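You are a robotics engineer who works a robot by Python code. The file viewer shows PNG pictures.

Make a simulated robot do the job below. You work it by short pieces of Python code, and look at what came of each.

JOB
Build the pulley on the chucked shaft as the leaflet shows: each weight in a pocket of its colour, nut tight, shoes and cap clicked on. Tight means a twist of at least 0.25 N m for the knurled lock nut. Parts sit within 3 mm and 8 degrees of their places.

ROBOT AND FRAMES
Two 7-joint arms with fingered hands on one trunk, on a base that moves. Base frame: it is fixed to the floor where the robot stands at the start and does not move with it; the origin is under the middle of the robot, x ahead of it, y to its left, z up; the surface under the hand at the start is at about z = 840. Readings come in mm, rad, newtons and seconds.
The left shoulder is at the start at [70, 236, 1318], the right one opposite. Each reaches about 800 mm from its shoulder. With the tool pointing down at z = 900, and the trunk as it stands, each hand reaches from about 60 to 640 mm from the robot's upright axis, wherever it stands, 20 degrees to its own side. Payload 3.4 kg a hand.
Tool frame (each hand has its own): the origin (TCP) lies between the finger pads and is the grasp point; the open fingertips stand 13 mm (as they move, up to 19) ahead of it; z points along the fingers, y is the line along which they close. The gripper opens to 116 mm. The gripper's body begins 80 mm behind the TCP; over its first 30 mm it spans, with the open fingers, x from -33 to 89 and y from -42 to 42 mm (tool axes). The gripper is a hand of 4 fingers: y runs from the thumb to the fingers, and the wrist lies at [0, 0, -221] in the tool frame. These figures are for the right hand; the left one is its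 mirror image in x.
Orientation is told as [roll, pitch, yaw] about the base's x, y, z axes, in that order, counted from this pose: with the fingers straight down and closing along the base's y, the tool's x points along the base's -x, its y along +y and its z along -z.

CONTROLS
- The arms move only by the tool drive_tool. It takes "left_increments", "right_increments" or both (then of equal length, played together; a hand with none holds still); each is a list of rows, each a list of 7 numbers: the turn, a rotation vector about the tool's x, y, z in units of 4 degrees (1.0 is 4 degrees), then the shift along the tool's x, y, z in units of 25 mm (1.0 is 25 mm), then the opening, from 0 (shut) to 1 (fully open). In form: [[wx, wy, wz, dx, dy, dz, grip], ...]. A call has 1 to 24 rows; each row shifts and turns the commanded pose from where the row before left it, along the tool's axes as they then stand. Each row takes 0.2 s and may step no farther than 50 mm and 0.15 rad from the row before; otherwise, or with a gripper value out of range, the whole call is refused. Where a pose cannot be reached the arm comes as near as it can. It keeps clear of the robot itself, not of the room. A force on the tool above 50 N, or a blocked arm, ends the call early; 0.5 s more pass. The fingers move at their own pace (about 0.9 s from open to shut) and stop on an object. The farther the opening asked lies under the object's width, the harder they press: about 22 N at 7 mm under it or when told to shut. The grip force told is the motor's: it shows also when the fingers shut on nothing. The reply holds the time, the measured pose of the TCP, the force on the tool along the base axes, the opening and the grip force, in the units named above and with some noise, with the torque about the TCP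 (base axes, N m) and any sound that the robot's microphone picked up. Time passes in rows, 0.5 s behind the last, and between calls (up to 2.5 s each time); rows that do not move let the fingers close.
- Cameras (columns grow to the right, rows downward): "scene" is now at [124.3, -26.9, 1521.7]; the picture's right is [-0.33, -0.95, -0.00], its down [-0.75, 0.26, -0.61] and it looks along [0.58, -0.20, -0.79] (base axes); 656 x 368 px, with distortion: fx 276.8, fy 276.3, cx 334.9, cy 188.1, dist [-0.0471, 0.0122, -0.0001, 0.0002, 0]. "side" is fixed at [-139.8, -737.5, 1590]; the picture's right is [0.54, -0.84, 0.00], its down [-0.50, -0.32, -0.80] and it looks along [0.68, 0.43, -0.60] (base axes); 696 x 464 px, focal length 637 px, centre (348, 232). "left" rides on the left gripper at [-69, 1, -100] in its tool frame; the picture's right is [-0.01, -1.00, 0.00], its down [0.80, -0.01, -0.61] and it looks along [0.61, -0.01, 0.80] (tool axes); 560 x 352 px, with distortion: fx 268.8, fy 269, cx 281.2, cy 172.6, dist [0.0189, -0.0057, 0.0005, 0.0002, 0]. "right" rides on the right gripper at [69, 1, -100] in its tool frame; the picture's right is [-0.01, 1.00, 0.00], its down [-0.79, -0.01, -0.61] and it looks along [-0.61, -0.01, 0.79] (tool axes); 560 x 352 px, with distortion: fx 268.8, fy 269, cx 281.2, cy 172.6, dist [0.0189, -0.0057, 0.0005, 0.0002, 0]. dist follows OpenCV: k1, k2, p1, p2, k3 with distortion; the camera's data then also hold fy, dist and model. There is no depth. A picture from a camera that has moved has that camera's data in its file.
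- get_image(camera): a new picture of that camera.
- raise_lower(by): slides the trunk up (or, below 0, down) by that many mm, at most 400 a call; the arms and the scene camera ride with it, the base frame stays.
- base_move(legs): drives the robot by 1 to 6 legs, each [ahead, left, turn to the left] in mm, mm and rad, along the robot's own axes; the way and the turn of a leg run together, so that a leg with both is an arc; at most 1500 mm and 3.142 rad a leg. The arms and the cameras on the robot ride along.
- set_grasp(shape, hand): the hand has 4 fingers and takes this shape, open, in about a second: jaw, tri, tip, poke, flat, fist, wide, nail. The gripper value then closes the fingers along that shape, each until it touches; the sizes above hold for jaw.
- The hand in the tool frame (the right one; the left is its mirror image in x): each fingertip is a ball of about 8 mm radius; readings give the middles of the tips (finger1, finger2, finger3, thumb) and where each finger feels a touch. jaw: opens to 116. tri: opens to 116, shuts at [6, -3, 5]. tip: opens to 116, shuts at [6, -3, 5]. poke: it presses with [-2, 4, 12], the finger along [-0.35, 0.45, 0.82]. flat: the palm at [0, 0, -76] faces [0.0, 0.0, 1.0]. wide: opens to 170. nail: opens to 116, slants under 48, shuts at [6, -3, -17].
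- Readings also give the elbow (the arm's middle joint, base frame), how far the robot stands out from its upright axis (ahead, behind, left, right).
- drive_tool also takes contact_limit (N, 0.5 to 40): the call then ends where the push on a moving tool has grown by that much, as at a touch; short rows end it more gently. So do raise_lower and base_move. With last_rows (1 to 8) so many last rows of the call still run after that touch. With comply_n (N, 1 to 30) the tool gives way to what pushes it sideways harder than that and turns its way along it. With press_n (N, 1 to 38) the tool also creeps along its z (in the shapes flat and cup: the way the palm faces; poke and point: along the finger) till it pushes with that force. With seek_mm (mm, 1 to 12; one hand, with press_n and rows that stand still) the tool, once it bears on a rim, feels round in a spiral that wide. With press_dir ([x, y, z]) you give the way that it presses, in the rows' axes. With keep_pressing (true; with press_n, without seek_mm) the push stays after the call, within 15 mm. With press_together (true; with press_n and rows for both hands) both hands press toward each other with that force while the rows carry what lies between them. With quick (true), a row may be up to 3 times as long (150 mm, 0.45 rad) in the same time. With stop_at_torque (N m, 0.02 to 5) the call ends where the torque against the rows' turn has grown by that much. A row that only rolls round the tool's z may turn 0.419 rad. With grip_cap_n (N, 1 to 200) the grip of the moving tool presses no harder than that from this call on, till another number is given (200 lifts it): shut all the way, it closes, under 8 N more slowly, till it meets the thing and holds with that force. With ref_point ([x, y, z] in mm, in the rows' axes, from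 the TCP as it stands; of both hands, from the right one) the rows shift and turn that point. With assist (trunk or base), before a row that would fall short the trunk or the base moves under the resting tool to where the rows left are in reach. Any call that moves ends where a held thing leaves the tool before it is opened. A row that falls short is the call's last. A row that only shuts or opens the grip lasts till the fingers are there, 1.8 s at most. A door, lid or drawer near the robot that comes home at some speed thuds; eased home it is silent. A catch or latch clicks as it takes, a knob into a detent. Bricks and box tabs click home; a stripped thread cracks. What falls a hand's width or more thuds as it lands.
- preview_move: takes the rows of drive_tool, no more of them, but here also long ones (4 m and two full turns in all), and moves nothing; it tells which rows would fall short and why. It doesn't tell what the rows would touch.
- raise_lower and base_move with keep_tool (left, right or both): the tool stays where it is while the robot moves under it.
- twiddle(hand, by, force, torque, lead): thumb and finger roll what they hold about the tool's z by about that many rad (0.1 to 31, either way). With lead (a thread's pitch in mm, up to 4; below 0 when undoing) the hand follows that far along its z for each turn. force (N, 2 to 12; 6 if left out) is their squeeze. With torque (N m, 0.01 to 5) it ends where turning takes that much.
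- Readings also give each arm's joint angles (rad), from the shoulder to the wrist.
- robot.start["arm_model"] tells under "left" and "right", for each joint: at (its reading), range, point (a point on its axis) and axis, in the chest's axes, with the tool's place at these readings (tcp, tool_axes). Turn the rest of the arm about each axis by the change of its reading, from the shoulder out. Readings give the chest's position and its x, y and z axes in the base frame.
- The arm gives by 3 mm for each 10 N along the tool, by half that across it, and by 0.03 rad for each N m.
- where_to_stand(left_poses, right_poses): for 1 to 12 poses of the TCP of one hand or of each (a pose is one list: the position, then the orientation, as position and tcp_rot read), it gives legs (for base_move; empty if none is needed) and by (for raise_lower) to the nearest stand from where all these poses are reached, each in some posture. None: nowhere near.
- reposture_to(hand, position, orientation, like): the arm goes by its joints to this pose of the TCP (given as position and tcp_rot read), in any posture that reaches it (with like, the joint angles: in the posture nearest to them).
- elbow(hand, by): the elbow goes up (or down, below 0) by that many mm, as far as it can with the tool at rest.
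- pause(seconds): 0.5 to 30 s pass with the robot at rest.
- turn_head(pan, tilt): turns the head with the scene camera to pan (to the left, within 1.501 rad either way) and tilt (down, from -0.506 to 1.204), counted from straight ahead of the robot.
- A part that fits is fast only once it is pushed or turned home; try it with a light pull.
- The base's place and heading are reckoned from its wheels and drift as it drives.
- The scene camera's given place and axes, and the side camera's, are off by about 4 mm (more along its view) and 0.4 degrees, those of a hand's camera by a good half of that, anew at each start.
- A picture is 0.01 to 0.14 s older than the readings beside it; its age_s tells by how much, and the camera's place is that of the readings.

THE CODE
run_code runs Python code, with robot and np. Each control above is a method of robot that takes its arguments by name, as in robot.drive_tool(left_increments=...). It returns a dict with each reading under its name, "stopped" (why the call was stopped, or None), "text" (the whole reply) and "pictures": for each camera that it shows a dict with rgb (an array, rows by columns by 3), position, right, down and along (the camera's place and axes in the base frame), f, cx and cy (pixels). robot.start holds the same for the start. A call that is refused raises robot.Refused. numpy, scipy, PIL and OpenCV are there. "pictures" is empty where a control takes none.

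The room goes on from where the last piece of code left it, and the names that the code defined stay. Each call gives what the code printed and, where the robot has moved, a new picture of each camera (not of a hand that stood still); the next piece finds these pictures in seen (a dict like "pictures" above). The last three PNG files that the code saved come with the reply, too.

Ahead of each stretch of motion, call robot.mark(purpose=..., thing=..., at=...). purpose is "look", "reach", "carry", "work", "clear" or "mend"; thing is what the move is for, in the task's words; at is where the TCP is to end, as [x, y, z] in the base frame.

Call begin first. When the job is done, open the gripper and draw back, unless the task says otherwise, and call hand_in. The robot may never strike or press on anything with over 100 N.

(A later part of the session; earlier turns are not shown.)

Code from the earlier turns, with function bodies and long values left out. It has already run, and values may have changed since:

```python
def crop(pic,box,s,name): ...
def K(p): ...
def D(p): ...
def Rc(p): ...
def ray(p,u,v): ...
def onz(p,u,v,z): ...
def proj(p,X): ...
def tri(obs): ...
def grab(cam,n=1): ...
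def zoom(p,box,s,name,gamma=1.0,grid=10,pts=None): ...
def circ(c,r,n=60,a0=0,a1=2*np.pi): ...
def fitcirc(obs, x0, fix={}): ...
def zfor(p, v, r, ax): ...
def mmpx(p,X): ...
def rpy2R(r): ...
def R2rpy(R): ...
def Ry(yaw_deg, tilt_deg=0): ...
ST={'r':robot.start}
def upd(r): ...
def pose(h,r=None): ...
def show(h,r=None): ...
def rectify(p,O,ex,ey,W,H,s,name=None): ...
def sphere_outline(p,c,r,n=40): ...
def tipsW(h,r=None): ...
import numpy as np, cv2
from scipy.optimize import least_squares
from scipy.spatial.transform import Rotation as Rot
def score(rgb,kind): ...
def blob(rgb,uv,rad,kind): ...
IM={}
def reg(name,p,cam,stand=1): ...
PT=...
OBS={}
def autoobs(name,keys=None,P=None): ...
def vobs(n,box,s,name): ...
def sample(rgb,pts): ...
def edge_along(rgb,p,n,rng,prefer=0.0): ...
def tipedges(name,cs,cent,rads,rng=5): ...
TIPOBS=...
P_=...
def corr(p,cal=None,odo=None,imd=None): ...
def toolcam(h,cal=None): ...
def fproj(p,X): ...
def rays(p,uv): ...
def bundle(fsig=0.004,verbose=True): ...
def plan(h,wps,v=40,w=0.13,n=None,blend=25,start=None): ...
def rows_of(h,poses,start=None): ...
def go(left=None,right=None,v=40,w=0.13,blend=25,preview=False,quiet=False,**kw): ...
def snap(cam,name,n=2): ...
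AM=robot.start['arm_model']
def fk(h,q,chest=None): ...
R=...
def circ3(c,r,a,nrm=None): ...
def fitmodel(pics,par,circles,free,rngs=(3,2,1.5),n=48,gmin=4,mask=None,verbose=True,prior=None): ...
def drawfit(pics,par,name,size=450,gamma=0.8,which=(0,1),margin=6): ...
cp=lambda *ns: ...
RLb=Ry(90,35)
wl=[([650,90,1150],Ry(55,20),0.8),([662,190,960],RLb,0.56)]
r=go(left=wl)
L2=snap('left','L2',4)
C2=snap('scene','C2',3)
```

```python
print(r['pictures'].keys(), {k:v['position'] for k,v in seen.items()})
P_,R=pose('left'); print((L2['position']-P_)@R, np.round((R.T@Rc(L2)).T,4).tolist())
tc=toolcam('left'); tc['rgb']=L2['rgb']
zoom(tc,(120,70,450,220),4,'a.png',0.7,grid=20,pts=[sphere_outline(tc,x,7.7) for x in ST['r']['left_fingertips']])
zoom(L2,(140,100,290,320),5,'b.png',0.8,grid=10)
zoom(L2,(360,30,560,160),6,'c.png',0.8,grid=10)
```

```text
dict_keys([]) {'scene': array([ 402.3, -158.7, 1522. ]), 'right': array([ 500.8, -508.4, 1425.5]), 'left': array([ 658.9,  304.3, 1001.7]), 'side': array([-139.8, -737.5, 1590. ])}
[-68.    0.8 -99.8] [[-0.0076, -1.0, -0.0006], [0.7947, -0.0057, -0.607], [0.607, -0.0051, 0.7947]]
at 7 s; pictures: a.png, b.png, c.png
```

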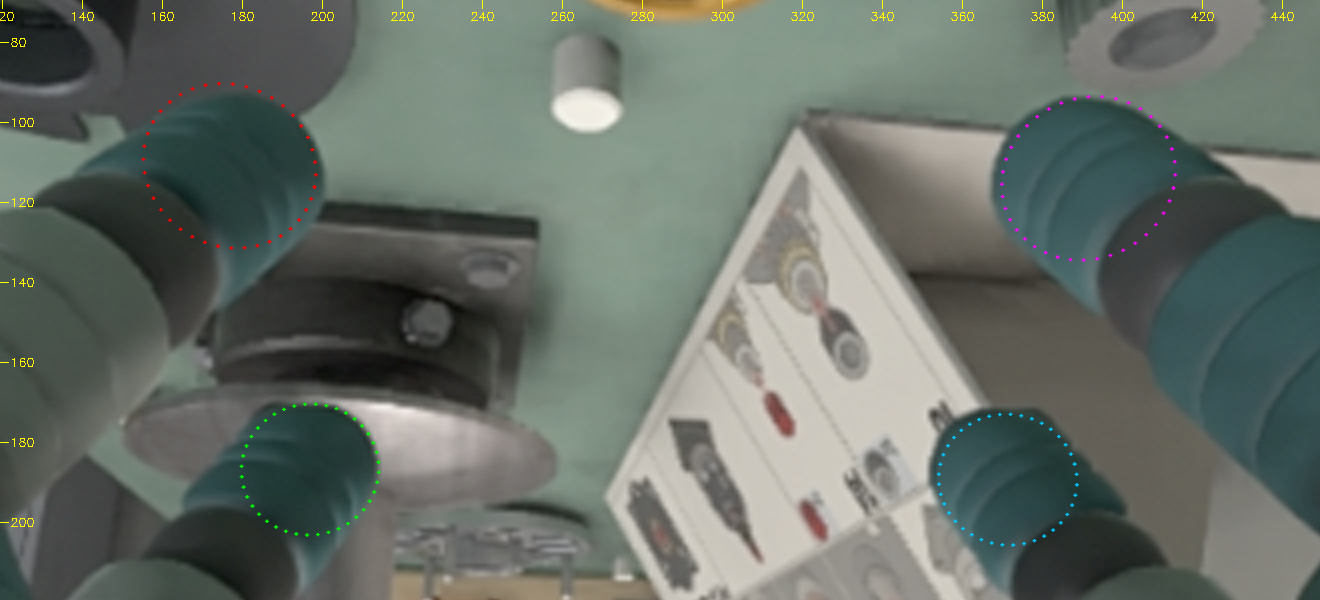

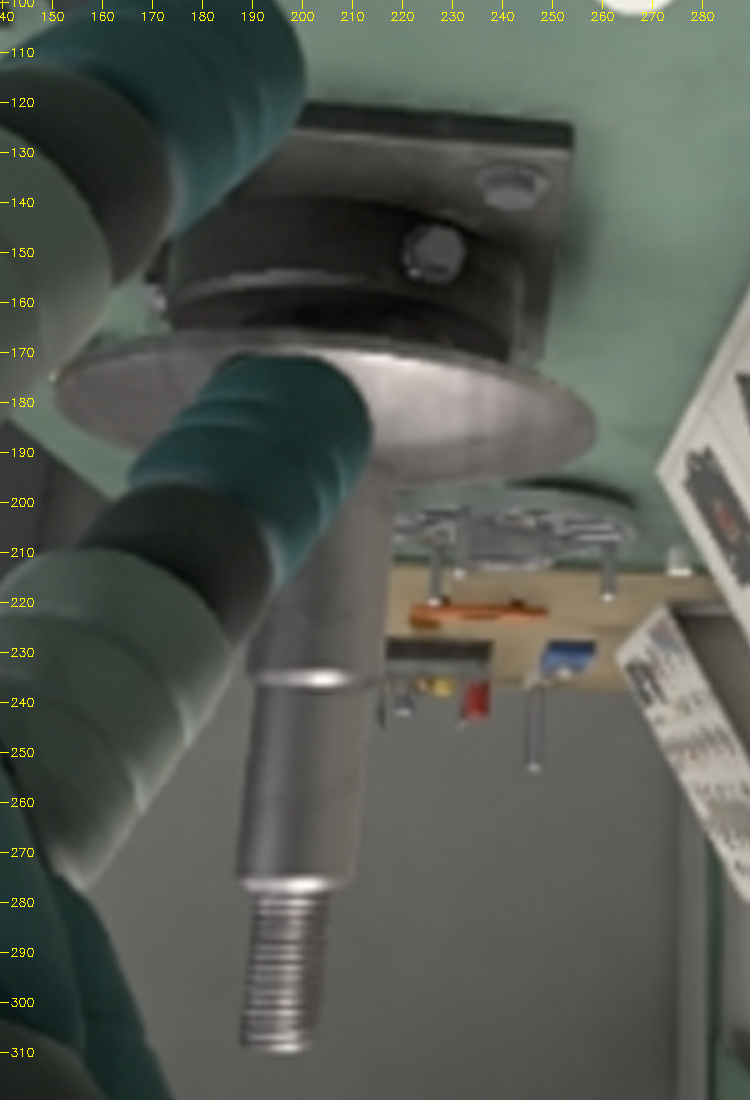

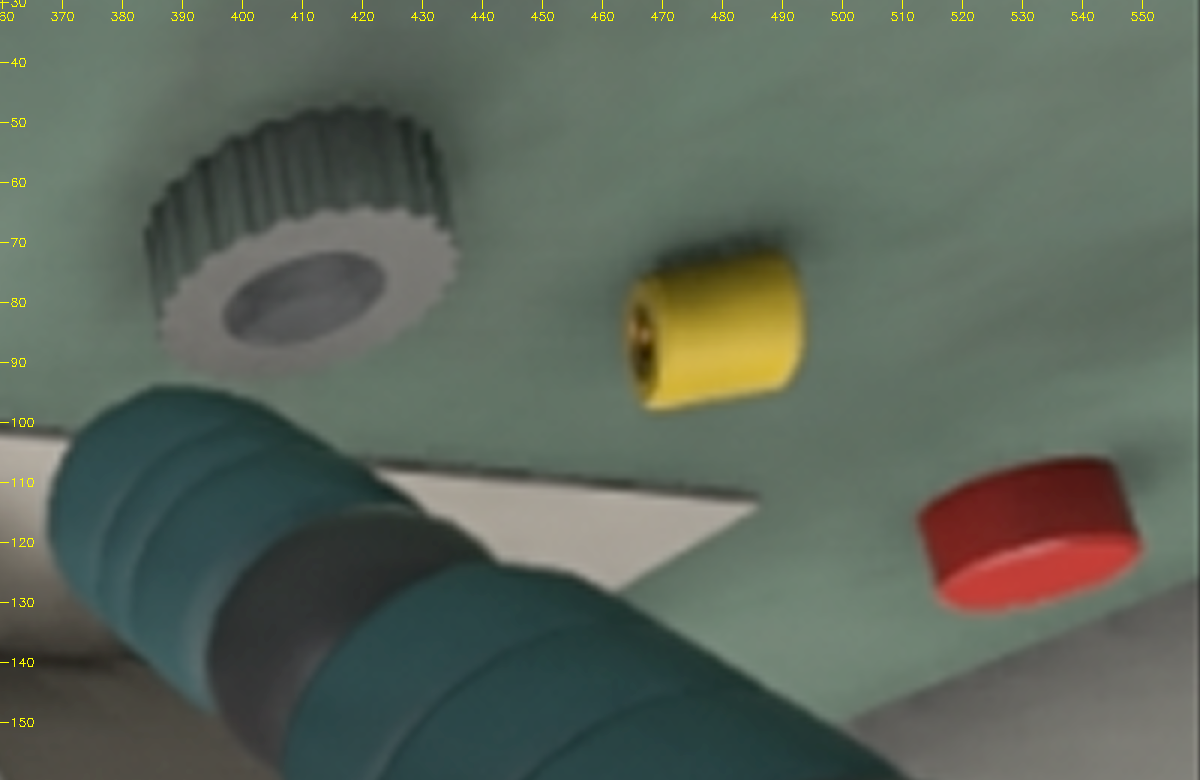

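```python
PT['yel2']=(onz(corr(L2),478,85,851),'yel',14); print(PT['yel2'][0])
autoobs('C0',['yel2'])
print(autoobs('L2',['shoeL','yel2'],corr(L2)))
for k,uv in dict(bp_bl=(254,129.5),lf_bl=(319.3,101.5),lf_br=(271,194),top=(195.2,309),shoeR=(275.4,212)).items():
    OBS[('L2',k)]=np.array(uv,float); print(k,fproj(corr(L2),PT[k][0]))
print(autoobs('C2',['blue1','blue2','shoeR','shoeL','st0','st1','st2','st3','st7','st8','st9'],corr(C2)))
def addtips(name,h,tips=None,rng=3,which=(0,1,2,3)):
    tips=np.array(tips if tips is not None else ST['r'][h+'_fingertips']); tc=toolcam(h); cs=[];cent=[];rads=[]
    for i in which:
        o=sphere_outline(tc,tips[i],7.7); cs.append(tips[i]);cent.append(o.mean(0));rads.append(np.linalg.norm(o-o.mean(0),axis=1).mean())
    TIPOBS.extend(tipedges(name,cs,cent,rads,rng))
addtips('L2','left',[[-18.8,41,4.8],[18.8,41,4.8],[18.8,-41,4.8],[-18.8,-41,4.8]])
dd=bundle()
for k in ('top','shoeL','yel2','bp_bl','lf_bl','thrust'): print(k,PT[k][0])
q=corr(L2)
print('cap top',onz(q,532.5,124.8,855),'cap bottom near',onz(q,531,106.3,841),'nut top',onz(q,410.5,79.2,856),'foot',onz(q,486,113.5,843))
ax=PT['top'][0][:2]
for n,v,rr in [('step1 lo',233.7,17),('step1 hi',236.8,14),('step2 lo',275,14),('step2 hi',278,10),('top',310,10)]:
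    d=q['position'][:2]-ax; d/=np.linalg.norm(d); zs=np.arange(900,1100,.1); vv=fproj(q,np.c_[np.tile(ax+d*rr,(len(zs),1)),zs])[:,1]; print(n,zs[np.argmin(abs(vv-v))])
```

```text
[834.   90.5 851. ]
['shoeL', 'yel2']
bp_bl [[253.7 128.6]]
lf_bl [[317.4 101.4]]
lf_br [[271.1 193.7]]
top [[195.5 307.7]]
shoeR [[275.5 212.3]]
['blue1', 'blue2', 'shoeR', 'shoeL', 'st0', 'st1', 'st2', 'st3', 'st7', 'st8', 'st9']
side [2.45, -0.94, -3.32] [0.02, -0.11, -0.25] -0.0011
scene [1.16, 3.05, 5.98] [0.4, -0.04, 0.09] -0.0069
left [-1.49, -0.63, 10.1] [0.09, 0.14, 0.09] -0.0024
right [1.84, -0.88, 3.21] [-0.02, 0.23, 0.04] -0.0023
odo {0: [1.3371, 0.0815, 0.0038], 1: [0.0, 0.0, 0.0]} rv 8.025386423970563 tip rms [np.float64(0.23), np.float64(0.15)]
C0 rms 0.22 [-0.1  0.1  0.1] [-0.1 -0.  -0.2] {}
C1 rms 0.18 [ 0.2 -0.2 -0.2] [-0.4 -1.5 -0.1] {}
C2 rms 0.14 [-0.2  0.1  0.1] [0.5 1.3 0.2] {}
L1 rms 0.15 [0.  0.  0.1] [ 0.  -0.1 -0.2] {}
L2 rms 0.24 [ 0.  -0.1 -0.1] [ 0.3 -0.1  0.3] {}
R0 rms 0.15 [ 0.1 -0.1  0.1] [-0.3 -0.7  0. ] {}
R1 rms 0.20 [-0.1  0.1 -0.1] [ 0.8  0.8 -0.1] {}
S0 rms 0.29 [ 0. -0.  0.] [-0. -0.  0.] {'lf_br': [-1.6, -0.2]}
top [ 554.2  -76.7 1057.7]
shoeL [644.6  78.8 851.7]
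yel2 [832.2  93.6 852.6]
bp_bl [626.4  -2.5 848.3]
lf_bl [697.5  57.5 846.7]
thrust [ 445.4 -197.7  850.4]
cap top [940.   24.8 855. ] cap bottom near [928.5  40.2 841. ] nut top [766.4 105.5 856. ] foot [888.6  28.3 843. ]
step1 lo 968.3000000000155
step1 hi 971.9000000000163
step2 lo 1018.0000000000268
step2 hi 1021.7000000000277
top 1057.500000000036
at 7 s; pictures: none, as the robot has not moved
```

```python
NP={'right':np.array([18.7,0,4.8]),'left':np.array([-18.7,0,4.8])}
def at(h,X,R,off=None): return np.array(X,float)-R@(NP[h] if off is None else np.array(off,float))
def pinch(h,off=None):
    p,R=pose(h); return p+R@(NP[h] if off is None else np.array(off,float))
Rt=Ry(30,-43)
Xt=np.array([445.5,-197.5,849.5])
wr=[([520,-350,1090],Ry(22,-22),0.8),(at('right',Xt-Rt[:,2]*60,Rt),Rt,0.62)]
go(right=wr+[(at('right',Xt,Rt),Rt,0.62)],preview=True)
print(at('right',Xt,Rt)+Rt@[0,0,-221])
```

```text
17 rows; right hand would fall short: row 4, 5, 6, 7, 8, 9, 10, 11, 12, 13, 14, 15, 16, 17 (row 4: joint 4 at its end (1 is at the shoulder); short by 24.0 mm and 0.052 rad; another posture of the arm reaches the last pose; with assist the robot looks for a place from which the rows are in reach)
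right fingertips at the last pose, as now bent (base frame): [[414.0, -141.0, 849.0], [438.0, -127.0, 875.0], [503.0, -242.0, 875.0], [479.0, -256.0, 849.0]]
[ 324.  -267.7 1027.4]
at 7 s; pictures: scene, side
```

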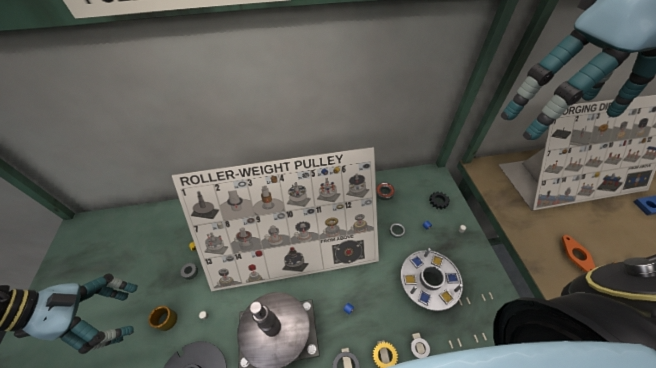

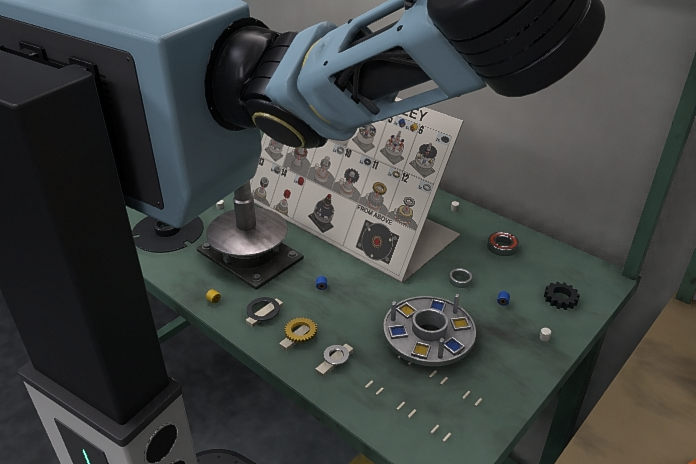

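```python
wr=[([610,-400,1040],Ry(15,-8),0.8),([520,-270,930],Ry(28,-30),0.62),(at('right',Xt-Rt[:,2]*60,Rt),Rt,0.62)]
go(right=wr+[(at('right',Xt,Rt),Rt,0.62)],preview=True)
AX=np.array([554.2,-76.7])
Rs=Ry(90,-43)
def prev(h,wps,n=24):
    r=robot.preview_move(**{h+'_increments':rows_of(h,plan(h,wps,n=n))}); print(r['text'].split('\n')[0]); return r
full=wr+[(at('right',Xt,Rt),Rt,0.62),(at('right',Xt+[15,-5,50],Ry(45,-43)),Ry(45,-43),.4),(at('right',[540,-190,980],Ry(85,-43)),Ry(85,-43),.4),(at('right',[554,-130,1085],Rs),Rs,.4),(at('right',[*AX,1075],Rs),Rs,.4),(at('right',[*AX,912],Rs),Rs,.4)]
prev('right',full);
```

```text
19 rows; right hand would fall short: row 9, 10, 11, 12, 13, 14, 15, 16, 17 (row 9: joint 4 at its end (1 is at the shoulder); short by 24.0 mm and 0.035 rad; another posture of the arm reaches the last pose; with assist the robot looks for a place from which the rows are in reach)
right fingertips at the last pose, as now bent (base frame): [[413.0, -141.0, 849.0], [437.0, -127.0, 875.0], [503.0, -242.0, 875.0], [479.0, -255.0, 849.0]]
right hand would fall short: row 6, 7, 8, 9, 10, 11, 12, 13, 14, 15, 16, 17, 18, 19, 20, 21, 22, 23 (row 6: joint 4 at its end (1 is at the shoulder); short by 27.0 mm and 0.035 rad; another posture of the arm reaches the last pose; with assist the robot looks for a place from which the rows are in reach)
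at 7 s; pictures: scene, side
```

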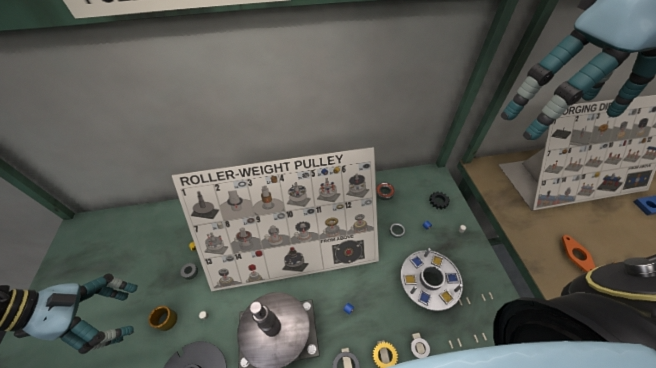

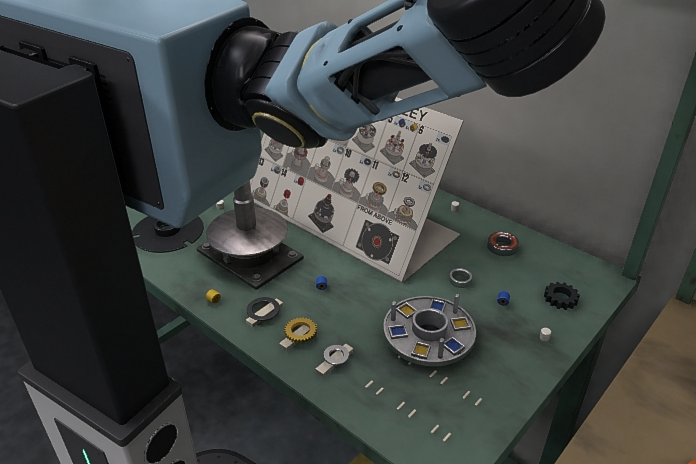

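```python
q=np.array(AM['right']['at'])
for a in (0.035,0.3,1,2,2.3,2.4,2.513):
    q[3]=a; p,R,pts=fk('right',q); print(a,np.linalg.norm(pts[5]-pts[1]).round(1),end='; ')
def shoulder(h,dz=0):
    return np.array(ST['r']['chest position'])+np.array(AM[h]['point'][1])+[0,0,dz]
def wd(h,p,R,dz=0): return np.linalg.norm(np.array(p)+R@[0,0,-221.4]-shoulder(h,dz))
print()
for dz in (0,60,115):
    print(dz,[round(wd('right',wp[0],wp[1],dz)) for wp in full])
    V=Ry(0)
    print('   far',[round(wd('right',p,V,dz)) for p in ([686,-531,857],[831,-472,857],[746,-611,857],[905,-337,857])],[round(wd('left',p,V,dz)) for p in ([832,94,857],[766,105,857],[940,25,857])])
    print('   near',[round(wd('right',p,V,dz)) for p in ([422,-106,857],[437,-282,857],[425,-359,857],[425,-359,900],[554,-77,1080],[554,-125,1000])],[round(wd('left',p,V,dz)) for p in ([526,110,857],[554,-77,1080])],round(wd('left',at('left',[554,-77,1110],Ry(90,25)),Ry(90,25),dz)))
```

```text
0.035 577.9; 0.3 579.1; 1 534.0; 2 360.9; 2.3 289.3; 2.4 264.0; 2.513 234.6; 
0 [242, 216, 267, 310, 251, 244, 235, 264, 343]
   far [445, 549, 524, 607] [540, 481, 643]
   near [364, 271, 253, 212, 358, 334] [299, 274] 229
60 [264, 272, 324, 367, 309, 287, 256, 285, 386]
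   far [480, 578, 554, 633] [569, 514, 668]
   near [406, 325, 310, 269, 366, 356] [349, 284] 236
115 [293, 324, 376, 420, 363, 331, 285, 313, 429]
   far [516, 608, 586, 661] [600, 548, 694]
   near [449, 377, 364, 322, 381, 384] [397, 303] 254
at 7 s; pictures: none, as the robot has not moved
```

```python
Rt=Ry(-5)
wr=[([570,-330,1080],Ry(-3),0.7),([455,-205,945],Rt,0.54),([445.5,-197.6,905],Rt,0.54)]
print([round(wd('right',p,R)) for p,R,g in plan('right',wr)])
r=go(right=wr,preview=True)
if 'every row' in r['text']:
    robot.mark(purpose='reach',thing='thrust washer',at=[445.5,-197.6,905])
    r=go(right=wr)
    R2=snap('right','R2',3)
    zoom(R2,(0,0,560,352),2.5,'a.png',0.8,grid=50)
```

```text
[332, 304, 279, 258, 241, 229, 223, 223, 218, 211, 210, 216, 229, 248, 266, 276]
16 rows; right hand would fall short: row 6, 7, 8, 9, 10, 11, 12, 13, 14, 15, 16 (row 6: joint 4 at its end (1 is at the shoulder); short by 20.0 mm and 0.0 rad; another posture of the arm reaches the last pose; with assist the robot looks for a place from which the rows are in reach)
right fingertips at the last pose, as now bent (base frame): [[433.0, -131.0, 899.0], [471.0, -134.0, 900.0], [459.0, -266.0, 900.0], [421.0, -262.0, 900.0]]
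at 7 s; pictures: scene, side
```

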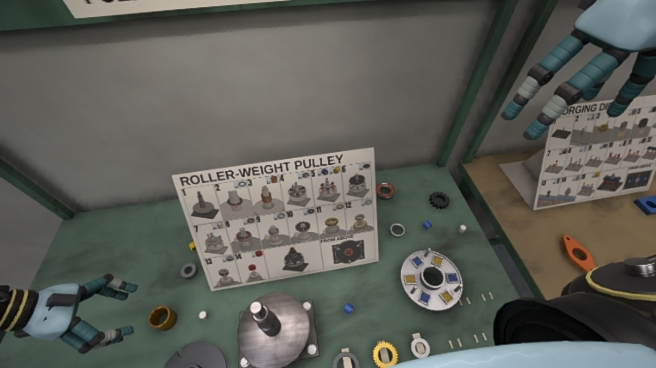

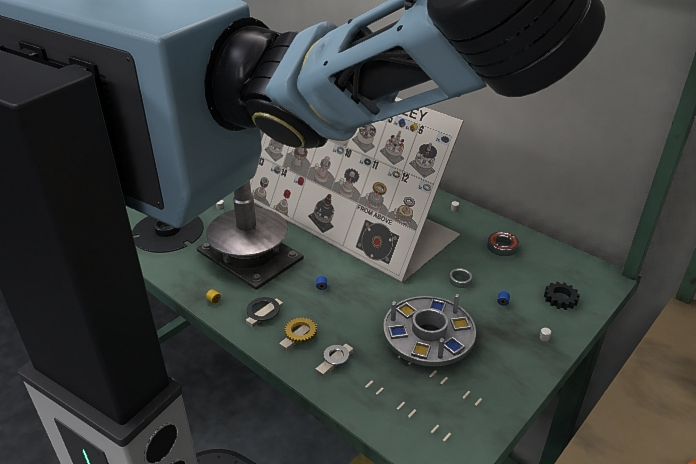

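```python
wr=[([615,-310,1110],Ry(-3),0.7),([535,-225,960],Rt,0.54),([445.5,-197.6,905],Rt,0.54)]
print([round(wd('right',p,R)) for p,R,g in plan('right',wr)])
r=go(right=wr,preview=True)
if 'every row' in r['text']:
    robot.mark(purpose='reach',thing='thrust washer',at=[445.5,-197.6,905])
    r=go(right=wr)
    R2=snap('right','R2',3)
    zoom(R2,(0,0,560,352),2.5,'a.png',0.8,grid=50)
```

```text
[334, 312, 293, 279, 269, 264, 264, 269, 265, 258, 256, 260, 268, 270, 269, 273, 276]
17 rows; right hand would fall short: row 10, 11, 12, 13, 14, 15, 16, 17 (row 10: joint 2, 7 at its end (1 is at the shoulder); short by 7.0 mm and 0.0 rad; another posture of the arm reaches the last pose; with assist the robot looks for a place from which the rows are in reach)
right fingertips at the last pose, as now bent (base frame): [[433.0, -131.0, 899.0], [471.0, -134.0, 899.0], [459.0, -266.0, 900.0], [421.0, -262.0, 899.0]]
at 7 s; pictures: scene, side
```

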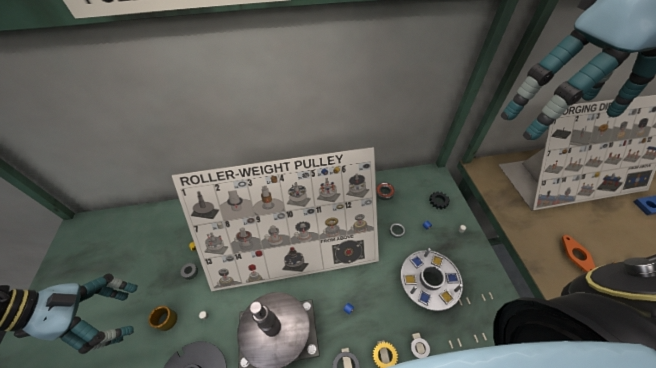

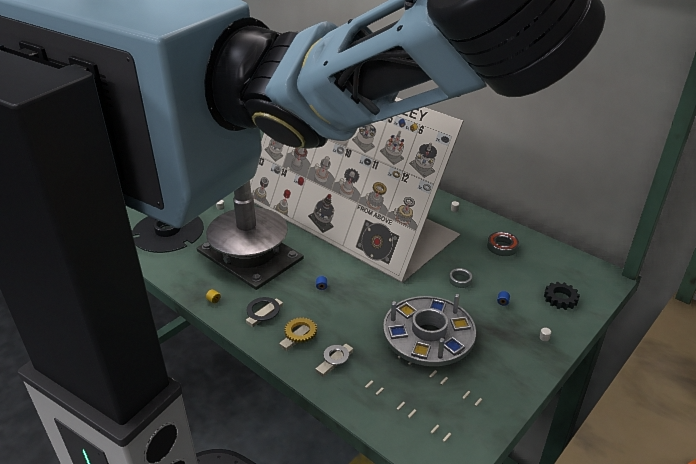

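```python
q=corr(IM['S0'])
cs=np.array([onz(q,*uv,848.5) for uv in [(245.3,319.2),(251.8,323.8),(282.5,302),(275.8,297.8)]]); print(cs)
e=(cs[2]+cs[3]-cs[0]-cs[1])[:2]; e/=np.linalg.norm(e); nrm=np.array([-e[1],e[0]]); print(np.degrees(np.arctan2(e[1],e[0])),(cs[:,:2]-Xt[:2])@nrm,(cs[:,:2]-Xt[:2])@e)
for yaw in (-9,0,5,10,15,20):
    R=Ry(yaw); print(yaw,[np.round((R@[a,b,0])[:2]@nrm,1) for a in(-18.7,18.7) for b in(-30,30)])
for yaw in (5,10,15):
    Rt=Ry(yaw)
    wr=[([615,-310,1110],Ry(25),0.7),([535,-225,960],Ry(25),0.54),([445.5,-197.6,905],Rt,0.54),([445.5,-197.6,854],Rt,0.54)]
    prev('right',wr)
```

```text
[[ 410.5 -188.3  848.5]
 [ 408.  -204.2  848.5]
 [ 477.1 -214.7  848.5]
 [ 479.3 -198.6  848.5]]
-8.57742182600279 [  3.9 -12.2 -12.3   4. ] [-36.  -36.1  33.8  33.6]
-9 [np.float64(-30.1), np.float64(29.9), np.float64(-29.9), np.float64(30.1)]
0 [np.float64(-26.9), np.float64(32.5), np.float64(-32.5), np.float64(26.9)]
5 [np.float64(-24.8), np.float64(33.6), np.float64(-33.6), np.float64(24.8)]
10 [np.float64(-22.5), np.float64(34.4), np.float64(-34.4), np.float64(22.5)]
15 [np.float64(-20.0), np.float64(35.0), np.float64(-35.0), np.float64(20.0)]
20 [np.float64(-17.4), np.float64(35.3), np.float64(-35.3), np.float64(17.4)]
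right hand would fall short: row 16, 17, 18, 19, 20, 21, 22, 23, 24 (row 16: joint 1, 2 at its end (1 is at the shoulder); short by 10.0 mm and 0.0 rad; another posture of the arm reaches the last pose; with assist the robot looks for a place from which the rows are in reach)
right hand would fall short: row 16, 17, 18, 19, 20, 21, 22, 23, 24 (row 16: joint 1, 2 at its end (1 is at the shoulder); short by 10.0 mm and 0.0 rad; another posture of the arm reaches the last pose; with assist the robot looks for a place from which the rows are in reach)
right hand would fall short: row 16, 17, 18, 19, 20, 21, 22, 23, 24 (row 16: joint 1, 2 at its end (1 is at the shoulder); short by 10.0 mm and 0.0 rad; another posture of the arm reaches the last pose; with assist the robot looks for a place from which the rows are in reach)
at 7 s; pictures: scene, side
```

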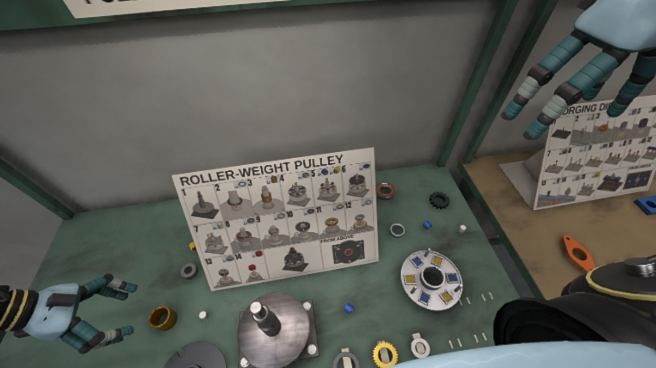

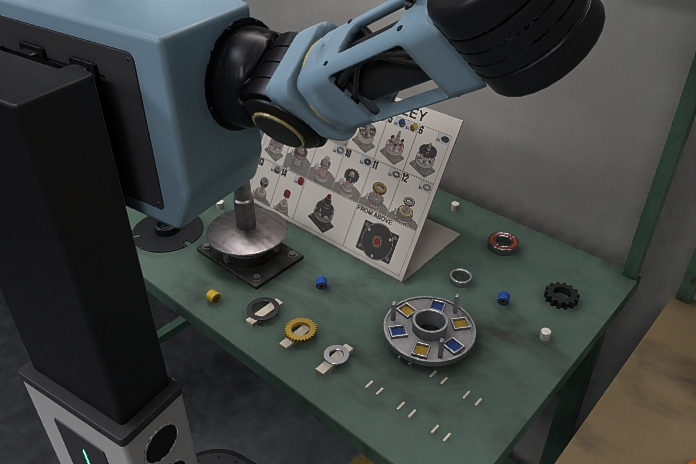

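```python
def ik(h,p,R,q0,wq=1e-3,chest=None):
    rg=np.array(AM[h]['range']); q0=np.clip(np.array(q0,float),rg[:,0]+1e-3,rg[:,1]-1e-3)
    def res(q):
        P_,Q,_=fk(h,q,chest); return np.r_[(P_-p)/100,Rot.from_matrix(Q@R.T).as_rotvec(),wq*(q-q0)]
    s=least_squares(res,q0,bounds=(rg[:,0],rg[:,1]),max_nfev=60)
    return s.x,np.linalg.norm(s.fun[:6])
def sols(h,p,R,n=30,seed=0):
    rg=np.array(AM[h]['range']); rs=np.random.RandomState(seed); out=[]
    for i in range(n):
        q,e=ik(h,np.array(p,float),R,rs.uniform(rg[:,0],rg[:,1]))
        if e<0.005: out.append((np.min(np.r_[q-rg[:,0],rg[:,1]-q][[0,1,2,4,5,6,7,8,9,11,12,13]]),q,fk(h,q)[2][3]))
    out.sort(key=lambda x:-x[0]); return out
for yaw in (5,171):
    print('yaw',yaw)
    for m,q,el in sols('right',[445.5,-197.6,905],Ry(yaw))[:7]: print(round(m,2),np.round(q,2).tolist(),el)
```

```text
yaw 5
0.14 [-0.17, 0.46, -1.06, 2.35, 0.07, -1.87, -0.52] [ 318.8 -467.7 1064.1]
0.11 [-0.96, -0.29, -0.63, 2.35, -0.66, -1.56, -1.46] [ 151.8 -275.  1151.9]
0.11 [0.85, 0.55, -1.88, 2.35, -2.49, 1.57, -2.89] [ 528.9 -489.9 1150.2]
0.1 [1.73, -0.09, -2.46, 2.35, -2.19, 0.84, -2.19] [ 619.5 -327.5 1340.4]
0.08 [-0.64, 0.1, -0.76, 2.35, 2.78, 1.79, 2.09] [ 203.1 -378.  1086. ]
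0.07 [0.79, 0.57, -1.83, 2.35, -2.51, 1.6, -2.94] [ 517.2 -493.6 1141. ]
0.06 [0.77, 0.57, -1.82, 2.35, -2.52, 1.6, -2.94] [ 515.  -494.2 1139.3]
yaw 171
0.4 [0.91, 0.53, -1.93, 2.35, -2.46, 1.54, 0.53] [ 539.5 -485.8 1159.1]
0.37 [0.88, 0.54, -1.91, 2.35, 0.67, -1.55, -2.63] [ 534.3 -487.8 1154.6]
0.31 [1.36, 0.29, -2.26, 2.35, -2.28, 1.23, 0.85] [ 607.1 -427.3 1245.3]
0.28 [0.63, 0.59, -1.71, 2.35, -2.59, 1.67, 0.35] [ 489.  -499.3 1121.7]
0.27 [-0.83, -0.13, -0.67, 2.35, -0.55, -1.67, 2.08] [ 165.  -316.7 1121.3]
0.27 [-0.84, -0.13, -0.66, 2.35, -0.56, -1.67, 2.08] [ 164.5 -315.4 1122.1]
0.23 [-0.78, -0.07, -0.69, 2.35, 2.63, 1.7, -1.0] [ 172.7 -332.8 1110.9]
at 7 s; pictures: none, as the robot has not moved
```

```python
def trace(h,q1,n=11):
    q0=np.array(ST['r'][h+'_joint angles'])
    for t in np.linspace(0,1,n):
        p,R,pts=fk(h,q0+(np.array(q1)-q0)*t); print(round(t,1),p,'z',np.round(R[:,2],2).tolist(),'wrist',pts[5],'elb',pts[3])
qa,e=ik('right',np.array([480,-230,930.]),Ry(171),[0.91,0.6,-1.93,2.35,-2.4,1.54,0.53]); print(np.round(qa,2).tolist(),e,wd('right',[480,-230,930],Ry(171)))
trace('right',qa)
q=qa
for p,R in [([445,-198,905],Ry(171)),([445,-198,854],Ry(171)),([500,-170,960],Ry(171)),([554,-77,1080],Ry(171)),([554,-77,984],Ry(171)),([620,-300,1050],Ry(130,-30)),(at('right',[549,-457,870],Ry(120,-43)),Ry(120,-43)),(at('right',[554,-77,1100],Ry(120,-43)),Ry(120,-43)),(at('right',[554,-77,940],Ry(120,-43)),Ry(120,-43))]:
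    q,e=ik('right',np.array(p,float),R,q); print(np.round(q,2).tolist(),round(e,3),fk('right',q)[2][3],round(wd('right',p,R)))
```

```text
[1.01, 0.71, -1.87, 2.44, -2.35, 1.5, 0.41] 3.537997133181631e-07 254.54614512893318
0.0 [ 566.1 -508.5 1326.2] z [0.0, -0.0, -1.0] wrist [ 566.  -508.5 1547.7] elb [ 289.2 -599.2 1457.8]
0.1 [ 578.9 -523.7 1268.4] z [-0.05, 0.03, -1.0] wrist [ 589.7 -530.1 1489.6] elb [ 306.2 -620.2 1423.3]
0.2 [ 588.4 -522.5 1208. ] z [-0.1, 0.04, -0.99] wrist [ 611.1 -532.2 1428.1] elb [ 326.8 -634.6 1387.9]
0.3 [ 594.1 -506.3 1149.2] z [-0.15, 0.04, -0.99] wrist [ 627.5 -515.7 1367.9] elb [ 350.6 -642.2 1352.8]
0.4 [ 595.1 -477.7 1095.2] z [-0.19, 0.03, -0.98] wrist [ 636.6 -483.5 1312.7] elb [ 376.8 -642.8 1319.3]
0.5 [ 590.9 -439.8 1048.2] z [-0.2, 0.0, -0.98] wrist [ 636.1 -439.8 1265.1] elb [ 404.5 -636.7 1288.3]
0.6 [ 580.9 -396.1 1009.3] z [-0.2, -0.03, -0.98] wrist [ 624.5 -389.9 1226.4] elb [ 432.9 -624.4 1260.7]
0.7 [ 564.7 -350.2  978.8] z [-0.17, -0.05, -0.98] wrist [ 601.6 -339.1 1196.9] elb [ 460.9 -606.5 1237. ]
0.8 [ 542.3 -305.1  956.1] z [-0.12, -0.06, -0.99] wrist [ 568.3 -292.7 1175.7] elb [ 487.8 -583.7 1217.8]
0.9 [ 513.8 -264.1  940.2] z [-0.06, -0.04, -1.0] wrist [ 526.7 -255.3 1161.2] elb [ 512.9 -556.9 1203.2]
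1.0 [ 480. -230.  930.] z [0.0, -0.0, -1.0] wrist [ 480.  -230.  1151.5] elb [ 535.3 -526.9 1193. ]
[0.9, 0.54, -1.93, 2.36, -2.46, 1.54, 0.53] 0.0 [ 538.  -486.6 1158. ] 275
[0.84, 0.52, -1.98, 2.2, -2.56, 1.42, 0.49] 0.0 [ 526.9 -483.6 1143.7] 313
[1.01, 0.47, -1.7, 2.31, -2.2, 1.63, 0.44] 0.0 [ 563.7 -468.1 1179.2] 286
[1.2, 0.1, -1.39, 2.01, -1.85, 1.85, 0.43] 0.0 [ 607.3 -367.5 1225.9] 358
[1.09, 0.14, -1.59, 1.94, -2.05, 1.66, 0.37] 0.0 [ 591.9 -379.2 1191.4] 375
[1.03, 1.11, -1.21, 2.04, -1.32, 1.47, 0.16] 0.0 [ 478.2 -602.7 1253.1] 352
[0.62, 1.37, -1.38, 1.64, -1.03, 1.16, -0.63] 0.0 [ 401.3 -631.4 1254.7] 437
[1.17, 0.58, -1.33, 2.15, -1.41, 1.14, 0.92] 0.0 [ 575.9 -496.  1230.3] 327
[0.92, 0.55, -1.55, 1.91, -1.61, 0.93, 0.63] 0.0 [ 546.  -488.9 1169.7] 381
at 7 s; pictures: none, as the robot has not moved
```

```python
Rt=Ry(171)
qa,e=ik('right',np.array([445.5,-197.6,910.]),Rt,[0.91,0.55,-1.93,2.35,-2.45,1.54,0.53])
robot.mark(purpose='reach',thing='thrust washer',at=[445.5,-197.6,910])
r=upd(robot.reposture_to(hand='right',position=[445.5,-197.6,910],orientation=[0,0,float(np.radians(171))],like=[float(x) for x in qa]))
show('right'); print(r['right_joint angles'],r['right_elbow'],r['chest position'])
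R2=snap('right','R2',3)
zoom(R2,(0,0,560,352),2.5,'a.png',0.8,grid=50)
```

```text
right t 10.5 p [444.5, -197.9, 908.7] rpy [0.29, -0.06, 170.8] F [0.8, 0.5, 0.2] M [0.01, 0.03, 0.0] w 115.9 g 0.1 stop None
[0.904, 0.536, -1.915, 2.37, -2.454, 1.562, 0.538] [538.0, -486.4, 1154.4] [282.1, -132.5, 1317.7]
at 11 s; pictures: scene, right, side, a.png
```

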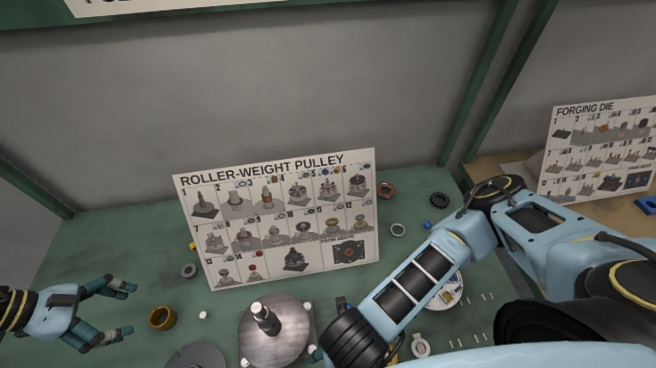

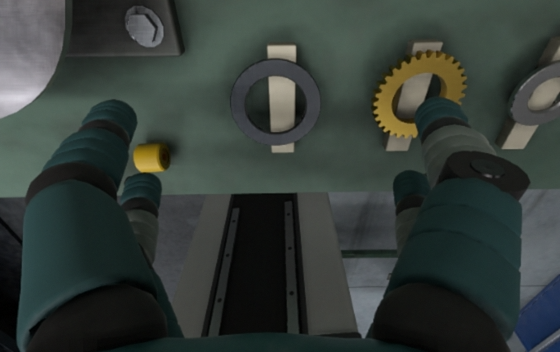

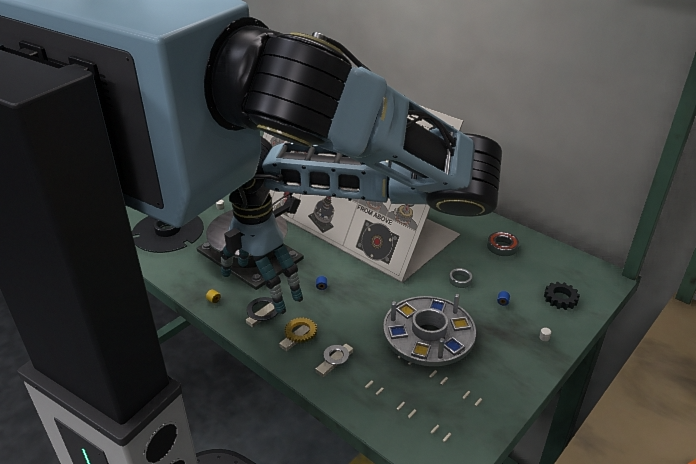

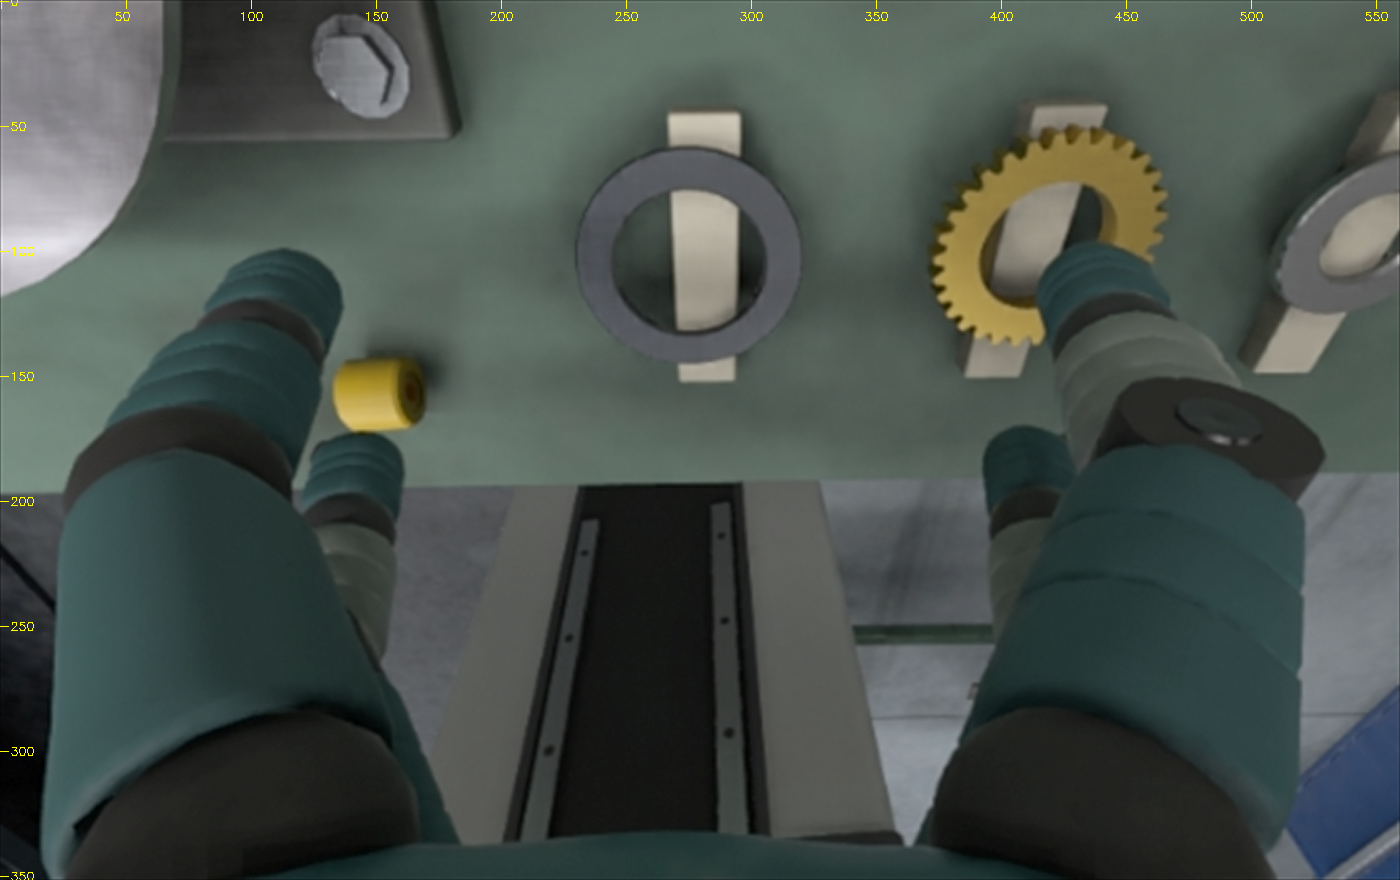

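```python
ps=cp('R2')
t2=fitmodel(ps,dict(x=445.4,y=-197.7,zt=850.4,ro=27.3,ri=18.5),[('zt','ro','far'),('zt','ri','near')],['x','y','ro','ri']); drawfit(ps,t2,'a.png',700)
OBS[('R2','thrust')]=fproj(ps[0],[t2['x'],t2['y'],t2['zt']])[0]
print(autoobs('R2',['yel1'],ps[0])); OBS[('R2','bp_fr')]=np.array([181,55.3]); print(fproj(ps[0],PT['bp_fr'][0]),fproj(ps[0],PT['yel1'][0]),OBS[('R2','yel1')])
dd=bundle()
for k in ('top','thrust','yel1','bp_fr'): print(k,PT[k][0])
ps=cp('R2','S0','L1')
t2=fitmodel(ps,dict(x=445.4,y=-197.7,zt=850.4,ro=27.3,ri=18.5),[('zt','ro','far'),('zt','ri','near')],['x','y','zt','ro','ri'],rngs=(2,1.5,1))
```

```text
{'x': 445.27, 'y': -196.73, 'zt': 850.4, 'ro': 27.19, 'ri': 19.42} n 48 mad 0.23
['yel1']
[[181.5  54.5]] [[152.1 158.8]] [151.  157.3]
side [2.01, -0.46, -3.56] [0.04, -0.1, -0.22] -0.001
scene [0.9, 3.21, 5.91] [0.4, -0.04, 0.12] -0.0068
left [-1.42, -0.56, 10.01] [0.11, 0.11, 0.09] -0.0021
right [1.82, -0.82, 3.08] [-0.0, 0.24, 0.05] -0.002
odo {0: [1.3769, 0.3104, 0.0034], 1: [0.0, 0.0, 0.0]} rv 7.992074457305265 tip rms [np.float64(0.23), np.float64(0.15)]
C0 rms 0.23 [-0.1  0.1  0.1] [-0.2 -0.1 -0.1] {}
C1 rms 0.18 [ 0.2 -0.2 -0.2] [-0.3 -1.5 -0.1] {}
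C2 rms 0.14 [-0.2  0.1  0.1] [0.5 1.3 0.2] {}
L1 rms 0.16 [0.  0.1 0.1] [ 0.2  0.  -0.3] {}
L2 rms 0.25 [ 0.  -0.1 -0.1] [ 0.4 -0.2  0.5] {}
R0 rms 0.15 [ 0.1 -0.1  0.1] [-0.2 -0.7 -0. ] {}
R1 rms 0.21 [-0.1  0.1 -0.1] [ 0.9  0.9 -0.1] {}
R2 rms 0.18 [ 0.  -0.1  0. ] [-0.1  0.1  0.2] {}
S0 rms 0.29 [ 0. -0.  0.] [-0. -0.  0.] {'lf_br': [-1.6, -0.2]}
top [ 554.2  -76.3 1057.6]
thrust [ 445.2 -197.   850.2]
yel1 [ 423.2 -104.7  850.2]
bp_fr [ 483.1 -150.5  847.4]
{'x': 445.69, 'y': -196.59, 'zt': 850.84, 'ro': 27.48, 'ri': 19.23} n 138 mad 0.16
at 11 s; pictures: a.png
```

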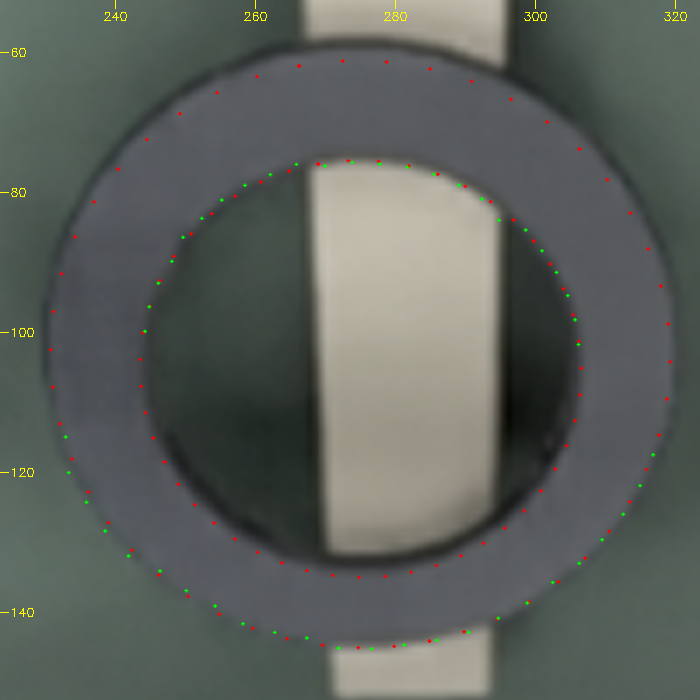

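```python
robot.mark(purpose='reach',thing='thrust washer',at=[445.5,-196.7,854.5])
r=go(right=[([445.5,-196.7,885],Rt,0.51,12),([445.5,-196.7,861],Rt,0.51,14)])
r=go(right=[([445.5,-196.7,851],Rt,0.51,2.5)],contact_limit=2.5)
R3=snap('right','R3',2)
zoom(R3,(120,60,440,260),4,'a.png',0.7,grid=20)
```

```text
right t 12.1 p [447.9, -196.3, 863.3] rpy [-0.17, 0.17, 171.31] F [-1.0, 0.7, 0.2] M [0.0, -0.02, 0.02] w 52.4 g 0.0 stop None
   err [2.4 0.4 2.3] [0.14, -0.2, 0.31] tips [[18.0, 34.1, 4.6], [-19.6, 33.9, 5.8], [-19.6, -34.4, 5.5], [18.9, -33.9, 3.1]] q [0.85, 0.524, -1.976, 2.231, -2.545, 1.443, 0.494]
["right joints allow a turn about the tool's z of: [2.967, -4.189]"]
right t 14.1 p [444.8, -195.9, 853.2] rpy [-0.11, -0.11, 170.86] F [1.2, 0.1, 0.9] M [-0.03, 0.01, 0.02] w 58.5 g 0.0 stop stopped in row 7 (right hand): the force on the tool changed by as much as was asked; the commanded pose now lies on the row's line, as far along as the tool got
   err [-0.7  0.8  2.2] [0.13, 0.1, -0.14] tips [[18.9, 37.6, 4.4], [-18.9, 37.4, 5.2], [-19.1, -38.4, 5.3], [19.4, -36.8, 3.6]] q [0.834, 0.517, -1.984, 2.204, -2.562, 1.428, 0.499]
["right joints allow a turn about the tool's z of: [2.967, -4.189]", "stopped in row 7 (right hand): the force on the tool changed by as much as was asked; the commanded pose now lies on the row's line, as far along as the tool got"]
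at 14 s; pictures: scene, right, side, a.png
```

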